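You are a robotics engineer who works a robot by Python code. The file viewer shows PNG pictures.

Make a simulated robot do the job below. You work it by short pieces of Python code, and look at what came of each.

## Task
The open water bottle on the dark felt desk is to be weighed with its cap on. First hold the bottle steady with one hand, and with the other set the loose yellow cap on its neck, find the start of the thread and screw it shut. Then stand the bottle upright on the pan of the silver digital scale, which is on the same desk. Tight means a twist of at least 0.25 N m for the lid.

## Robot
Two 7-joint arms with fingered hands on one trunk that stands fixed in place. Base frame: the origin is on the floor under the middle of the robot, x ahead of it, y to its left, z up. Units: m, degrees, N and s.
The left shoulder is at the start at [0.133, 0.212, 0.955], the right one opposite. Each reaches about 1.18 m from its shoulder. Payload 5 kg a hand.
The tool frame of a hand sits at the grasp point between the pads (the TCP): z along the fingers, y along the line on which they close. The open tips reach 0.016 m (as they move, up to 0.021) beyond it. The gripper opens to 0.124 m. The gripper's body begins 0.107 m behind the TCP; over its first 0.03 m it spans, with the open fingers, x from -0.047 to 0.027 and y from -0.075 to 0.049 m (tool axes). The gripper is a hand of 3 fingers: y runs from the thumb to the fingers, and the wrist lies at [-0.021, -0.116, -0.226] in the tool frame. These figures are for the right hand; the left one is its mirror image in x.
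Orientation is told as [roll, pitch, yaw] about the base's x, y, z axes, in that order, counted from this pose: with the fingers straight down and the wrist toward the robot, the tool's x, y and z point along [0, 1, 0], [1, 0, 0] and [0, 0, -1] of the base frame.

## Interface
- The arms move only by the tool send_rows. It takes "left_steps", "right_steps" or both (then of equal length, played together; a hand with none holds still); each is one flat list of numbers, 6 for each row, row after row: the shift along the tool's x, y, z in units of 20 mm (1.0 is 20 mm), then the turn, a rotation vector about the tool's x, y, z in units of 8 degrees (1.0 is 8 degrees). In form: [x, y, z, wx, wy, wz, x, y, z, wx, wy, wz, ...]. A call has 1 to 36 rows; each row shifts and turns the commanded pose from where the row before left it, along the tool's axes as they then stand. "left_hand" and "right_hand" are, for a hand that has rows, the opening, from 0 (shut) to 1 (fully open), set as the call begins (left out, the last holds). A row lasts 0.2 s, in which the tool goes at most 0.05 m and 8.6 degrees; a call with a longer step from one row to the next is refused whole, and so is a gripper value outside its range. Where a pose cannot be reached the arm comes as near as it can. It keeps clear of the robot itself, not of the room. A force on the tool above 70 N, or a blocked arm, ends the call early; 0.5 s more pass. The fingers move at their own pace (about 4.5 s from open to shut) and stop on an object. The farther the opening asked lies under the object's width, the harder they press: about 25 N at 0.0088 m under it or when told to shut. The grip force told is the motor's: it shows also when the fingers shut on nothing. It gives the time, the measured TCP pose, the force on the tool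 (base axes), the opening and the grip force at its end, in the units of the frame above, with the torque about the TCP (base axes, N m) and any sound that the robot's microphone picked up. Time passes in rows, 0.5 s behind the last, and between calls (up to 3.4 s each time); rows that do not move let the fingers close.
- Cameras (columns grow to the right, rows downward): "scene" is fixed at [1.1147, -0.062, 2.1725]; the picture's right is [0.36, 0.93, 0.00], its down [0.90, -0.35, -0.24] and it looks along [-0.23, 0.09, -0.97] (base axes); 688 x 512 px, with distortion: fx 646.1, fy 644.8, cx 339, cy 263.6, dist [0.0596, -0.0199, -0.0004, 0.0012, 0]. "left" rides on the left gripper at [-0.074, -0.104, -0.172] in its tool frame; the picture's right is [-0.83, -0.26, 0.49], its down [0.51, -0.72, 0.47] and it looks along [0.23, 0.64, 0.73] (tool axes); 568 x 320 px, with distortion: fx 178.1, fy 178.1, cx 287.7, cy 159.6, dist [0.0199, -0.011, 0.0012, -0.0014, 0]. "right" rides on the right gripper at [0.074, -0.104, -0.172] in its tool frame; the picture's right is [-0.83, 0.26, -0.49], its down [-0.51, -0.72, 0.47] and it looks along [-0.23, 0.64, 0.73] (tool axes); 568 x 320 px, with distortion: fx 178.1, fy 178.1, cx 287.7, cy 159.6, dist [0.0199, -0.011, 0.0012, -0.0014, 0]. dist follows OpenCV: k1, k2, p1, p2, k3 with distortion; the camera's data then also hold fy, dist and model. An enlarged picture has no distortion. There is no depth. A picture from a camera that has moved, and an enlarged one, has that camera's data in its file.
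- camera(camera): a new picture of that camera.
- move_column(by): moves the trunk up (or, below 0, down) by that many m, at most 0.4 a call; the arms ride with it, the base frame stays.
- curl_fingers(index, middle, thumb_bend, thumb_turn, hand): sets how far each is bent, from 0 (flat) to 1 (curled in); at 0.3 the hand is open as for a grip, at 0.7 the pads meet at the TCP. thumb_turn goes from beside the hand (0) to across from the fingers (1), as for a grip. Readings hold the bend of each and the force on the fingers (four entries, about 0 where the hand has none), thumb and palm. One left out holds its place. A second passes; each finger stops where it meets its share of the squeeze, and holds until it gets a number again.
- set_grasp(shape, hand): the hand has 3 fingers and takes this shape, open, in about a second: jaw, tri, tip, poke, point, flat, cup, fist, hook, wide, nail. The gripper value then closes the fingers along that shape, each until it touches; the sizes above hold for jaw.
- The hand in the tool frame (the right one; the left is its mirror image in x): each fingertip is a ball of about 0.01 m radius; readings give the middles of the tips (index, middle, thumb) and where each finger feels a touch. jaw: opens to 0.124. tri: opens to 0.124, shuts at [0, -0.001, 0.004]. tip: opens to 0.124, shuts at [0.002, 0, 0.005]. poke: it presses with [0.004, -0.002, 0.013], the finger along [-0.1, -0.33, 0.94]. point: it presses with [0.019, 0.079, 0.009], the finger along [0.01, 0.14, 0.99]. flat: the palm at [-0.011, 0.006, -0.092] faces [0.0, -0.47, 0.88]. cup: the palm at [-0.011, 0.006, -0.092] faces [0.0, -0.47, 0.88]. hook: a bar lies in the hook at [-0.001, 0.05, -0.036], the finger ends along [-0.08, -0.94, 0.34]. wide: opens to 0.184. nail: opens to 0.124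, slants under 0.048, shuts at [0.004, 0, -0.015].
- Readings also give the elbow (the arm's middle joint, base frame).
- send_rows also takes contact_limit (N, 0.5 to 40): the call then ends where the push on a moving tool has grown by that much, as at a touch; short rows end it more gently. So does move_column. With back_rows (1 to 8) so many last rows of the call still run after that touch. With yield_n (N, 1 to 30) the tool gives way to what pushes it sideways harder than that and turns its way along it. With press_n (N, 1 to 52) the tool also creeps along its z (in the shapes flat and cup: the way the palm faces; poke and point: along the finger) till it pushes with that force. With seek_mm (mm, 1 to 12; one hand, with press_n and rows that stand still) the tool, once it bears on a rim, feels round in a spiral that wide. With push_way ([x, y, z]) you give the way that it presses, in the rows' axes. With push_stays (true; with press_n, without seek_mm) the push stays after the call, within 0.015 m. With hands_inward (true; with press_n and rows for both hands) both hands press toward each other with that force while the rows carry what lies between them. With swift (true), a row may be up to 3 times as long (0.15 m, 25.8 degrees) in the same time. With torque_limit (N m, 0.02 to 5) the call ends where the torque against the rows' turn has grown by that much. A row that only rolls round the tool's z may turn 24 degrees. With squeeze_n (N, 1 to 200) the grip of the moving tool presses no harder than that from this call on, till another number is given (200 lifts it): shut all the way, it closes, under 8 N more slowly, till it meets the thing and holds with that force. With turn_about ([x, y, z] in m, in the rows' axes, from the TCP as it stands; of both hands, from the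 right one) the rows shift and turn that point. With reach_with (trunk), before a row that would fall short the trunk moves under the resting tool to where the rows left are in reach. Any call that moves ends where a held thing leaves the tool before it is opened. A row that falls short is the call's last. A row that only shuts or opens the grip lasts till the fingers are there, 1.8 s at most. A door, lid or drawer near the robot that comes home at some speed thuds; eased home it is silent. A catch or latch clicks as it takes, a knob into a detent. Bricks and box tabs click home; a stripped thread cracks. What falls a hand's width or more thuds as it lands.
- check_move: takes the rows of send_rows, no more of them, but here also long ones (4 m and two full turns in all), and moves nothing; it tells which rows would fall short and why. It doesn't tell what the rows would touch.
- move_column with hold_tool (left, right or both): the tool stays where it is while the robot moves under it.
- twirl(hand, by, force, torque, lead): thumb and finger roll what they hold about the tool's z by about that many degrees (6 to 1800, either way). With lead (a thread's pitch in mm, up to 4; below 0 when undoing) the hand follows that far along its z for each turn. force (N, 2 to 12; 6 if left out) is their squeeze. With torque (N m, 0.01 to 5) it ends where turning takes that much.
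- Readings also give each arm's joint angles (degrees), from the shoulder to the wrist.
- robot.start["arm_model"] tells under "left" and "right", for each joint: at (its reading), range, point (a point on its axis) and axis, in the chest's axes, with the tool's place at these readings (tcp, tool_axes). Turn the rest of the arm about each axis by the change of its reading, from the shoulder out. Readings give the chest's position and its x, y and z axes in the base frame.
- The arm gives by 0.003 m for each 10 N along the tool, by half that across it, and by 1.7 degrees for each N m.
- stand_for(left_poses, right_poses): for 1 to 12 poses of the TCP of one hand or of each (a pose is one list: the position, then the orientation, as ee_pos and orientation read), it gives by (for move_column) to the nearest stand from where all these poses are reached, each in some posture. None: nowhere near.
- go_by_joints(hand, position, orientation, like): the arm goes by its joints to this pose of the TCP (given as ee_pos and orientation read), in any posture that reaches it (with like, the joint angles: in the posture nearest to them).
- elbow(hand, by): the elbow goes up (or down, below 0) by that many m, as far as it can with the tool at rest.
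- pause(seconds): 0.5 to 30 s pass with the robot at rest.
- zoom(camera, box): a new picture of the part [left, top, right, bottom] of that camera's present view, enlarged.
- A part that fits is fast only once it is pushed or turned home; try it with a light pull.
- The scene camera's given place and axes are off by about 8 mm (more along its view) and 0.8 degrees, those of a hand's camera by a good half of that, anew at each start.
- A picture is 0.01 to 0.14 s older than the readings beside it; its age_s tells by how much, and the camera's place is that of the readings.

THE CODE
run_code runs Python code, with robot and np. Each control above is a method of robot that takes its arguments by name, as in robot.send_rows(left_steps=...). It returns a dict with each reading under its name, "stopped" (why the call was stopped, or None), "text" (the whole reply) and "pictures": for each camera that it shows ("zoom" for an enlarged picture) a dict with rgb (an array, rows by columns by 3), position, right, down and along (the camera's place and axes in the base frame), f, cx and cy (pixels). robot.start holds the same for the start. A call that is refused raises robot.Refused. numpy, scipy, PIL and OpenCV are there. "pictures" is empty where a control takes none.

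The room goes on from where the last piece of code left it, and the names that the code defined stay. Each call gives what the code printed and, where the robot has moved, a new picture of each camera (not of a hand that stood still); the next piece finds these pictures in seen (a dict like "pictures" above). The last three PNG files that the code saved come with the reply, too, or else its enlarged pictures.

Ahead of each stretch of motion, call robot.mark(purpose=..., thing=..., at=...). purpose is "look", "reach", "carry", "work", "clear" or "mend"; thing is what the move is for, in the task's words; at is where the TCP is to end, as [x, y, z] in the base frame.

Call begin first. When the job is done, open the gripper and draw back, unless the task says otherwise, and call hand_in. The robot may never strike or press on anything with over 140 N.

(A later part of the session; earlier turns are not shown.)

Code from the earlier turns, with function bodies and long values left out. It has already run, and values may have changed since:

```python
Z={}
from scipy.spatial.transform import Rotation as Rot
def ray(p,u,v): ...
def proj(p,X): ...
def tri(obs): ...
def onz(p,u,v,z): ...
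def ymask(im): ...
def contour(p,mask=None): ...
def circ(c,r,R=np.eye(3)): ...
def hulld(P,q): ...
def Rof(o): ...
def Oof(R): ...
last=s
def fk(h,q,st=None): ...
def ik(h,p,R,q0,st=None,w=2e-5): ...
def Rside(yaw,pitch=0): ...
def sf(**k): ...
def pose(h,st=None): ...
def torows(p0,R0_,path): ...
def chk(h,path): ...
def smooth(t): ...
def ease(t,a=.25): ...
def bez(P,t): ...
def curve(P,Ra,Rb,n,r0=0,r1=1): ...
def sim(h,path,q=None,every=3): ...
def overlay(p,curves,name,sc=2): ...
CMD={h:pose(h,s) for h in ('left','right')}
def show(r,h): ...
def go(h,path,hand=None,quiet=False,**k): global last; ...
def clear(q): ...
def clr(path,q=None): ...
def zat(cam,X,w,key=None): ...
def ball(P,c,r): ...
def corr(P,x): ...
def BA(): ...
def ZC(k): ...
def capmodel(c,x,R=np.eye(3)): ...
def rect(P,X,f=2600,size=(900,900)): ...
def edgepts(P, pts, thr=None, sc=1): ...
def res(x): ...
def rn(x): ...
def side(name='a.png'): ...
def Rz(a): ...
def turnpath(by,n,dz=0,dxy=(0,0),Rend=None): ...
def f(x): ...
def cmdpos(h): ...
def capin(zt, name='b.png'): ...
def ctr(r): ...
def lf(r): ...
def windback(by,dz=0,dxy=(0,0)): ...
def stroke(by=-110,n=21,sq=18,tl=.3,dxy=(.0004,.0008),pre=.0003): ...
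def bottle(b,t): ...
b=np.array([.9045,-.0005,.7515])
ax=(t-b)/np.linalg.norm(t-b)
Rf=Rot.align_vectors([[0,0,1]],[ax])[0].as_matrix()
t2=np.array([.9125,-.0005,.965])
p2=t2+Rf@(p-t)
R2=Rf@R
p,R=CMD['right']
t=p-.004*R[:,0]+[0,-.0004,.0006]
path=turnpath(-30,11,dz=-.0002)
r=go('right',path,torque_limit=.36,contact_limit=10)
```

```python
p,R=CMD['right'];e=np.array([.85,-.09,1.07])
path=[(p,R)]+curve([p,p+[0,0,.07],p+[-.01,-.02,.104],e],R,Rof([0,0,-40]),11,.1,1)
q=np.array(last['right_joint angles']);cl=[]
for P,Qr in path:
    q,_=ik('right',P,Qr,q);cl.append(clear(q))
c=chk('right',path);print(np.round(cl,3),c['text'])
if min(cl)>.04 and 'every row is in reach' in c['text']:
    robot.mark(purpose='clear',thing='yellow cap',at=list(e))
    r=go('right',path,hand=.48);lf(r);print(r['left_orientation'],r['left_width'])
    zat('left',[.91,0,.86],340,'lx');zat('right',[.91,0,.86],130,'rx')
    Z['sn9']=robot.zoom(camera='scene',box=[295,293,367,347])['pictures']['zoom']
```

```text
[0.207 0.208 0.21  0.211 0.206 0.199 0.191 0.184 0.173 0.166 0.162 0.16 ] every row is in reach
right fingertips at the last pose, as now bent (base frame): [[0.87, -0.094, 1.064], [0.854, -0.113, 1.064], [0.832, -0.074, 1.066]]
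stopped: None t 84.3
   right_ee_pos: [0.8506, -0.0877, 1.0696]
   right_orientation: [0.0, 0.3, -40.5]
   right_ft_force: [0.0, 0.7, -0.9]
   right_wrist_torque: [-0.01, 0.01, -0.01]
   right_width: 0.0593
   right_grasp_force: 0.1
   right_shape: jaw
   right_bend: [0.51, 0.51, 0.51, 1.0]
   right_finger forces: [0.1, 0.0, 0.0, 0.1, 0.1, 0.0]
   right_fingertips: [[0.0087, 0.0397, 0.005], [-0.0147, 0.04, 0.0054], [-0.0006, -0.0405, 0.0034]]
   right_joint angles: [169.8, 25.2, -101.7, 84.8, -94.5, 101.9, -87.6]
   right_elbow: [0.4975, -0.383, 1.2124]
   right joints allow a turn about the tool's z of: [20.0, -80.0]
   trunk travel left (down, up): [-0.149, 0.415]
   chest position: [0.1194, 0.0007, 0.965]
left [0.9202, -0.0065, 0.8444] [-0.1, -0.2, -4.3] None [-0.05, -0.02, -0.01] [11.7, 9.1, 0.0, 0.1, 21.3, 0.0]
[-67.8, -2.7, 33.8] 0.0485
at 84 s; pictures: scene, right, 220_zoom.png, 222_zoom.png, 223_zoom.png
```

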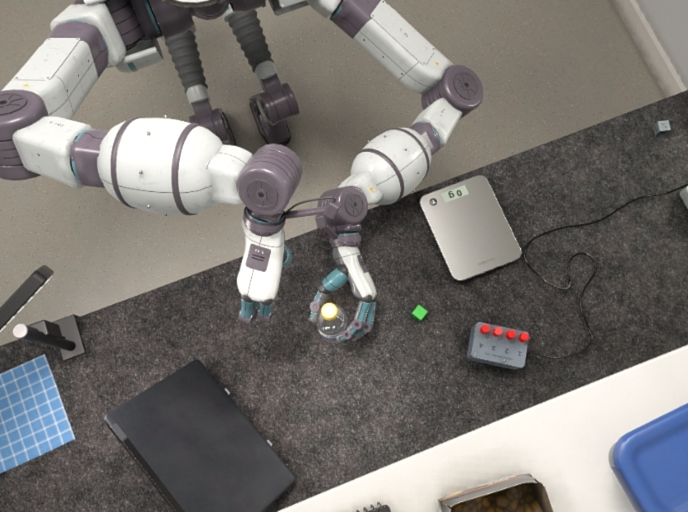

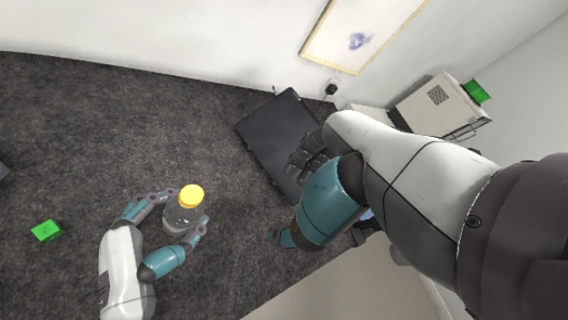

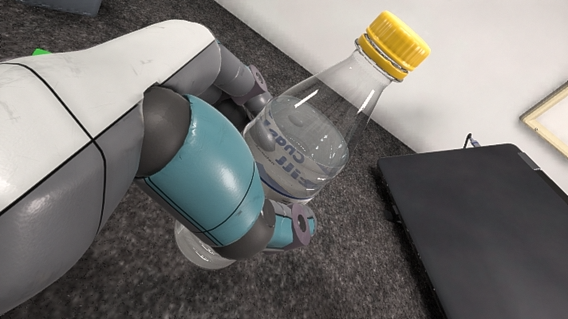

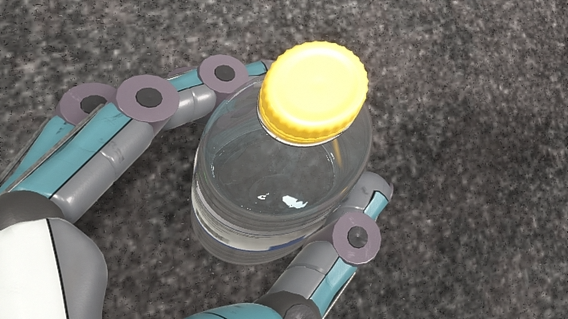

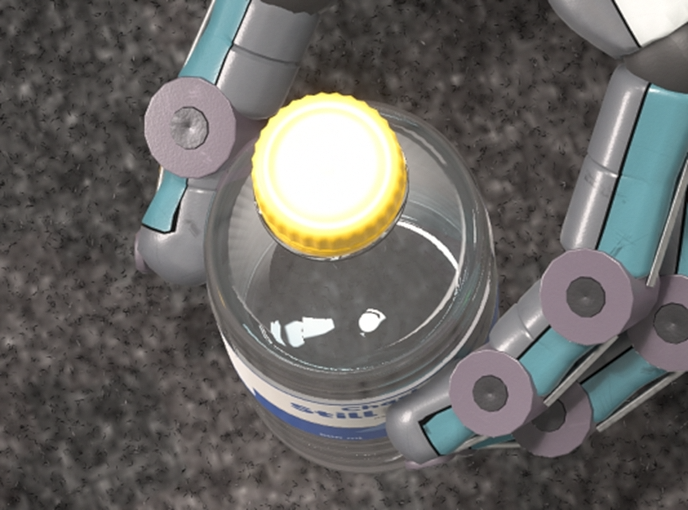

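```python
cs=np.array([onz(ZC('ss'),*q,.768) for q in [(120,127),(392,30),(555,387),(278,490)]]);print(cs,cs.mean(0))
SC=np.array([cs.mean(0)[0]+.012,cs.mean(0)[1]])
Rs=Rside(-45,22);d=np.array([np.cos(np.radians(-45)),np.sin(np.radians(-45))])
T=np.r_[SC+.011*d,.8435+.018+.012]
p,R=CMD['left']
path=curve([p,p+[0,0,.07],(p+T)/2+[0,0,.05],T+[0,0,.05],T],R,Rs,20,.1,.9)
c=chk('left',path+[(T-[0,0,.014],Rs),(T-.11*Rs[:,2],Rs)]);print(c['text']);sim('left',path)
if 'every row is in reach' in c['text']:
    robot.mark(purpose='carry',thing='water bottle',at=list(T-[0,0,.012]))
    r=go('left',path)
    zat('left',np.r_[SC,.89],340,'lx');zat('right',np.r_[SC,.86],200,'rx');zat('scene',np.r_[SC,.86],150,'sx')
    bb=bottle(np.r_[SC,.78],np.r_[SC,.995])
    overlay(rect(ZC('lx'),np.r_[SC,.905],f=750,size=(600,900)),bb,'a.png',1);overlay(ZC('rx'),bb,'b.png');overlay(ZC('sx'),bb,'c.png')
```

```text
[[0.6971 0.2975 0.768 ]
 [0.6998 0.4637 0.768 ]
 [0.9229 0.4596 0.768 ]
 [0.9204 0.2952 0.768 ]] [0.81  0.379 0.768]
every row is in reach
left fingertips at the last pose, as now bent (base frame): [[0.785, 0.458, 0.92], [0.78, 0.468, 0.898], [0.734, 0.414, 0.914]]
0 [103.  36. -59. 112.  13. -61. 130.] 0.0 elb [0.49 0.47 0.77] wr [0.7 0.1 0.9]
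3 [104.  37. -58. 113.  16. -62. 130.] 0.0 elb [0.49 0.48 0.78] wr [0.69 0.11 0.93]
6 [105.  45. -55. 117.  21. -62. 129.] 0.0 elb [0.46 0.53 0.8 ] wr [0.67 0.17 0.95]
9 [102.  58. -51. 121.  28. -57. 129.] 0.0 elb [0.38 0.6  0.83] wr [0.65 0.27 0.97]
12 [ 99.  72. -48. 122.  34. -48. 130.] 0.0 elb [0.29 0.66 0.87] wr [0.62 0.37 0.97]
15 [ 95.  80. -48. 121.  35. -40. 132.] 0.0 elb [0.23 0.68 0.9 ] wr [0.6  0.43 0.96]
18 [ 93.  82. -49. 121.  32. -38. 134.] 0.0 elb [0.22 0.68 0.91] wr [0.59 0.44 0.94]
19 [ 93.  82. -49. 121.  32. -38. 134.] 0.0 elb [0.22 0.68 0.91] wr [0.59 0.44 0.94]
stopped: None t 88.8
   left_ee_pos: [0.84, 0.373, 0.8766]
   left_orientation: [-68.0, -0.4, 43.8]
   left_ft_force: [0.0, -0.2, -4.3]
   left_wrist_torque: [-0.01, -0.02, -0.02]
   left_width: 0.0483
   left_grasp_force: 25.3
   left_shape: jaw
   left_bend: [0.56, 0.54, 0.55, 1.0]
   left_finger forces: [12.3, 9.1, 0.0, 0.0, 21.8, 0.1]
   left_fingertips: [[-0.0075, 0.0309, 0.0055], [0.0141, 0.035, 0.0041], [-0.0005, -0.0373, 0.0034]]
   left_touch: [[-0.0073, 0.0246, 0.0021], [0.0156, 0.028, 0.0032], [0.0001, -0.0295, 0.0017]]
   left_joint angles: [91.8, 80.5, -46.6, 119.3, 34.6, -36.6, 130.4]
   left_elbow: [0.2293, 0.679, 0.9047]
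   left joints allow a turn about the tool's z of: [360.0, -100.0]
   trunk travel left (down, up): [-0.149, 0.415]
   chest position: [0.1195, -0.0006, 0.9659]
at 89 s; pictures: scene, left, a.png, b.png, c.png
```

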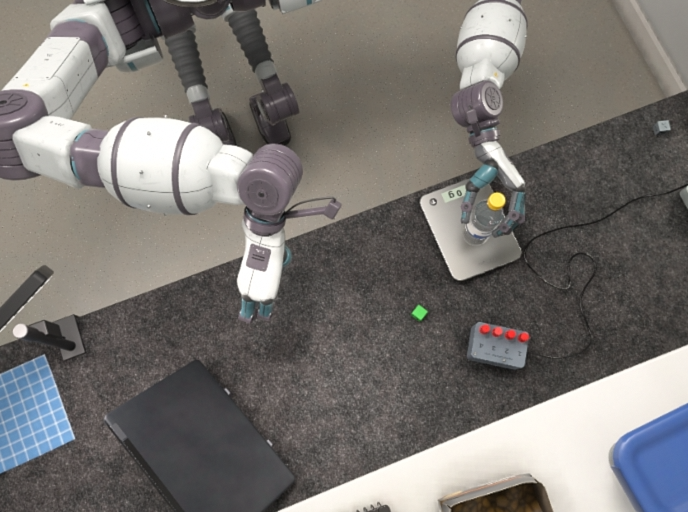

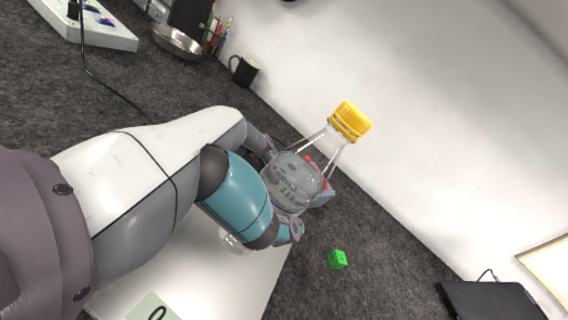

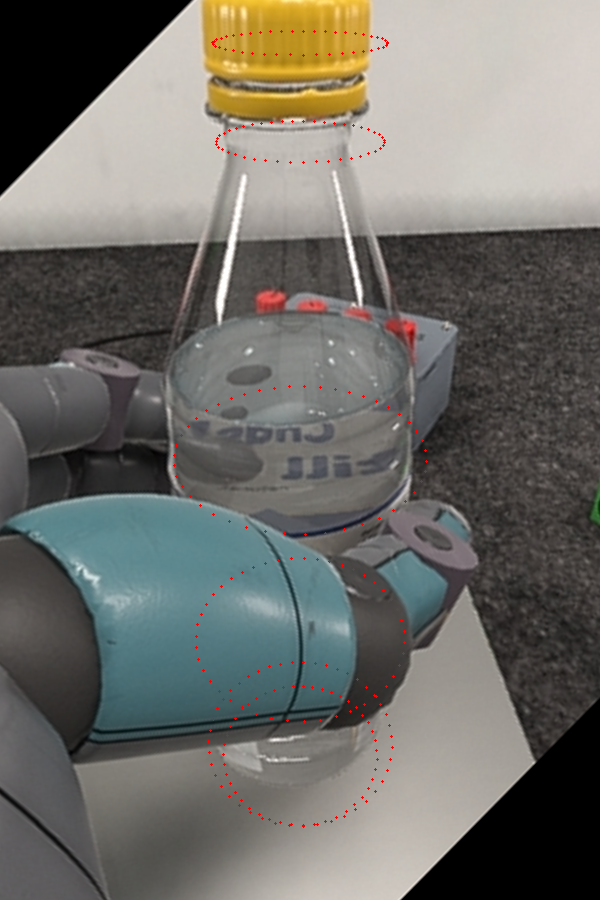

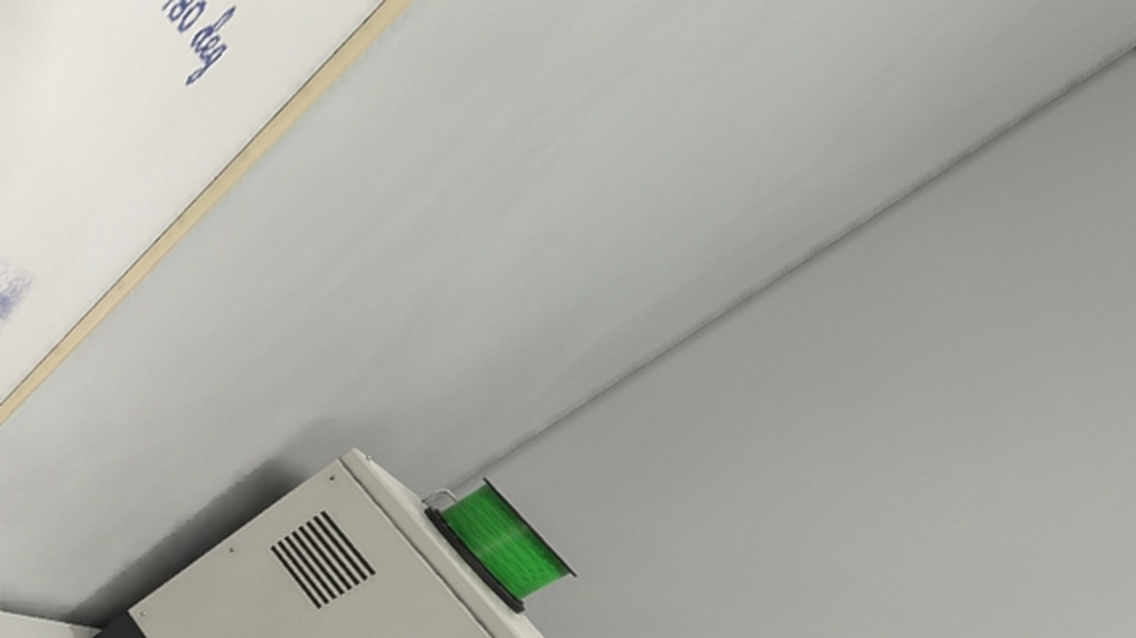

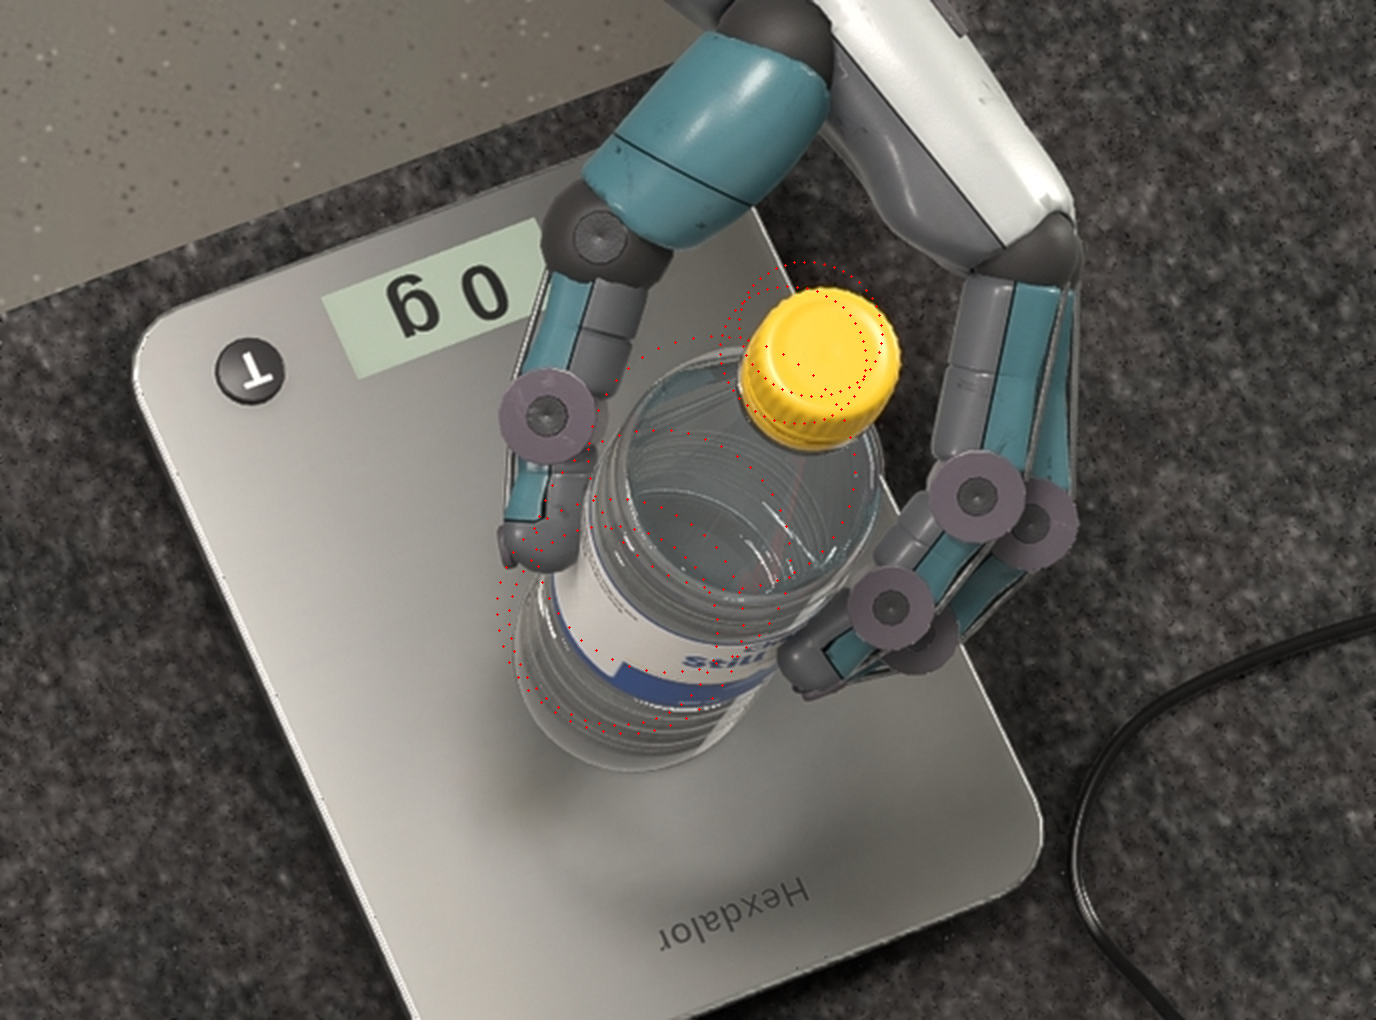

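```python
CMD['left']=pose('left');p,R=CMD['left']
ds=[.002,.0045,.007,.009,.0105,.012,.013,.014,.015,.016,.017,.018,.019,.020,.021,.022,.023]
path=[(p+[-.008*min(1,(i+1)/3),0,-d],R) for i,d in enumerate(ds)]
robot.mark(purpose='carry',thing='water bottle',at=list(path[8][0]))
r=go('left',path,contact_limit=4)
zat('scene',np.r_[SC,.86],150,'sx');
```

```text
stopped: stopped in row 16 (left hand): the force on the tool changed by as much as was asked; the commanded pose now lies on the row's line, as far along as the tool got t 92.4
   left_ee_pos: [0.8304, 0.3726, 0.8605]
   left_orientation: [-68.0, -0.4, 43.8]
   left_ft_force: [-0.2, 0.4, -2.5]
   left_wrist_torque: [0.01, -0.01, 0.01]
   left_width: 0.0483
   left_grasp_force: 24.8
   left_shape: jaw
   left_bend: [0.56, 0.54, 0.55, 1.0]
   left_finger forces: [12.9, 8.6, 0.0, 0.0, 21.9, 0.0]
   left_fingertips: [[-0.0091, 0.0324, 0.0055], [0.0141, 0.035, 0.0041], [-0.0005, -0.0373, 0.0034]]
   left_touch: [[-0.0079, 0.0251, 0.0032], [0.016, 0.0281, 0.0021], [-0.0007, -0.0295, 0.0025]]
   left_joint angles: [89.1, 81.6, -46.4, 120.4, 31.0, -35.4, 133.8]
   left_elbow: [0.2185, 0.6799, 0.9031]
   left joints allow a turn about the tool's z of: [360.0, -100.0]
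   trunk travel left (down, up): [-0.149, 0.414]
   chest position: [0.1193, -0.0007, 0.9659]
   stopped in row 16 (left hand): the force on the tool changed by as much as was asked; the commanded pose now lies on the row's line, as far along as the tool got
at 92 s; pictures: scene, left, 236_zoom.png
```

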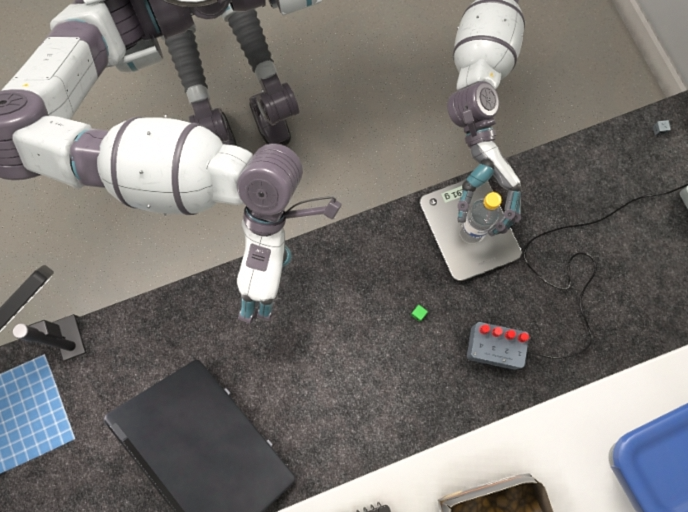

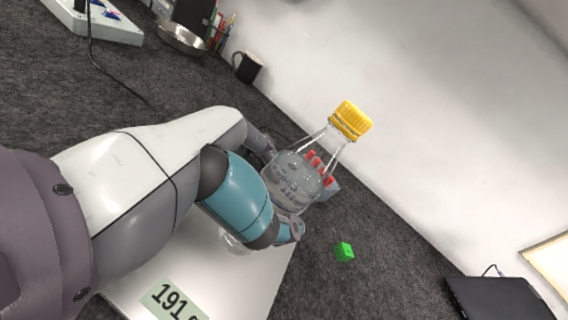

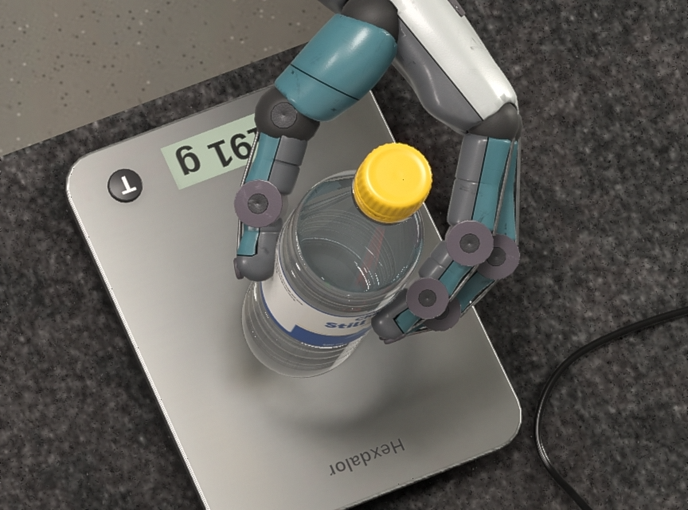

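```python
p,R=CMD['left'];e=p-.13*R[:,2]+[0,0,.015]
path=curve([p,e],R,R,8)
c=chk('left',path);print(c['text'])
robot.mark(purpose='clear',thing='water bottle',at=list(e))
r=go('left',[(p,R)],hand=.88,quiet=True);print(r['left_width'],r['left_finger forces'])
if r['left_width']>.09 and max(r['left_finger forces'])<.5 and 'every row is in reach' in c['text']:
    r=go('left',path)
zat('scene',np.r_[SC-[.02,0],.84],160,'sx');zat('left',np.r_[SC,.86],300,'lx');zat('left',np.r_[SC,.972],80,'lc9');
```

```text
every row is in reach
left fingertips at the last pose, as now bent (base frame): [[0.775, 0.476, 0.931], [0.771, 0.485, 0.909], [0.722, 0.431, 0.924]]
0.1096 [0.1, 0.0, 0.0, 0.1, 0.0, 0.1]
stopped: None t 96.5
   left_ee_pos: [0.7467, 0.4602, 0.9254]
   left_orientation: [-68.0, -0.4, 43.8]
   left_ft_force: [0.0, -0.8, -0.1]
   left_wrist_torque: [-0.02, 0.02, -0.03]
   left_width: 0.1096
   left_grasp_force: 0.0
   left_shape: jaw
   left_bend: [0.34, 0.35, 0.35, 0.98]
   left_finger forces: [0.0, 0.0, 0.0, 0.1, 0.1, 0.0]
   left_fingertips: [[-0.0083, 0.0645, 0.0048], [0.0158, 0.064, 0.0057], [-0.0008, -0.0654, 0.0038]]
   left_joint angles: [87.0, 102.4, -45.6, 123.5, 43.3, -20.7, 133.2]
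   left_elbow: [0.0958, 0.6822, 1.0236]
   left joints allow a turn about the tool's z of: [20.0, -110.0]
   trunk travel left (down, up): [-0.149, 0.414]
   chest position: [0.1192, -0.0008, 0.9659]
at 97 s; pictures: scene, left, 242_zoom.png, 244_zoom.png, 246_zoom.png
```

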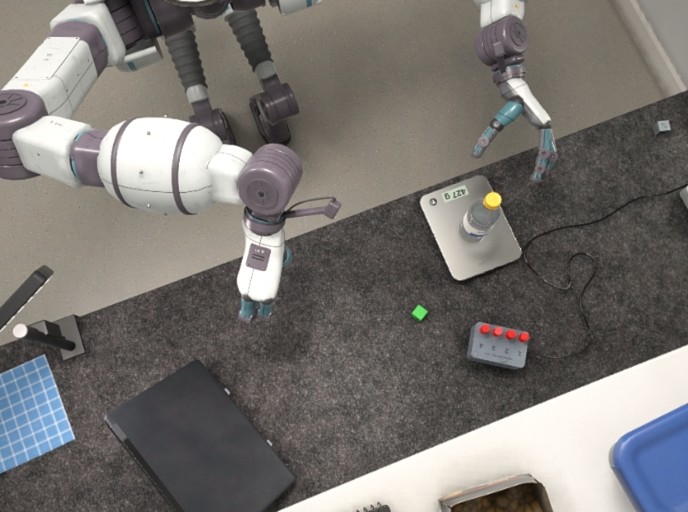

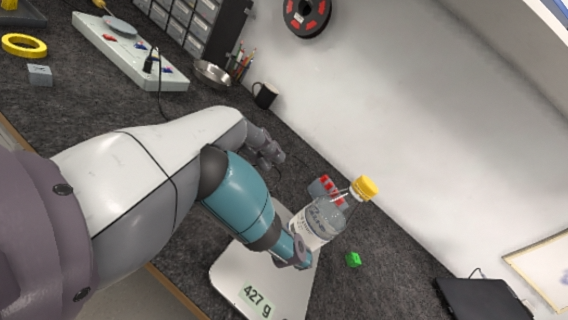

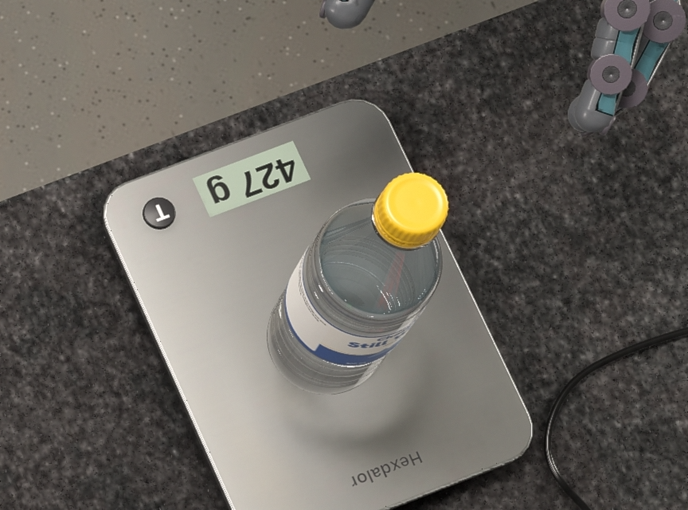

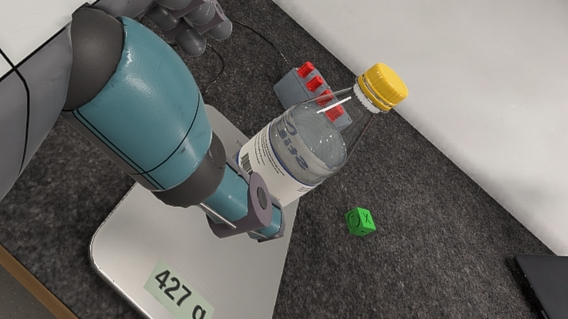

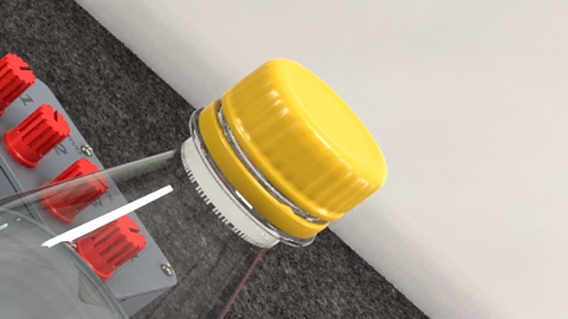

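Request:
hand_in()

```text
Handed in.
```

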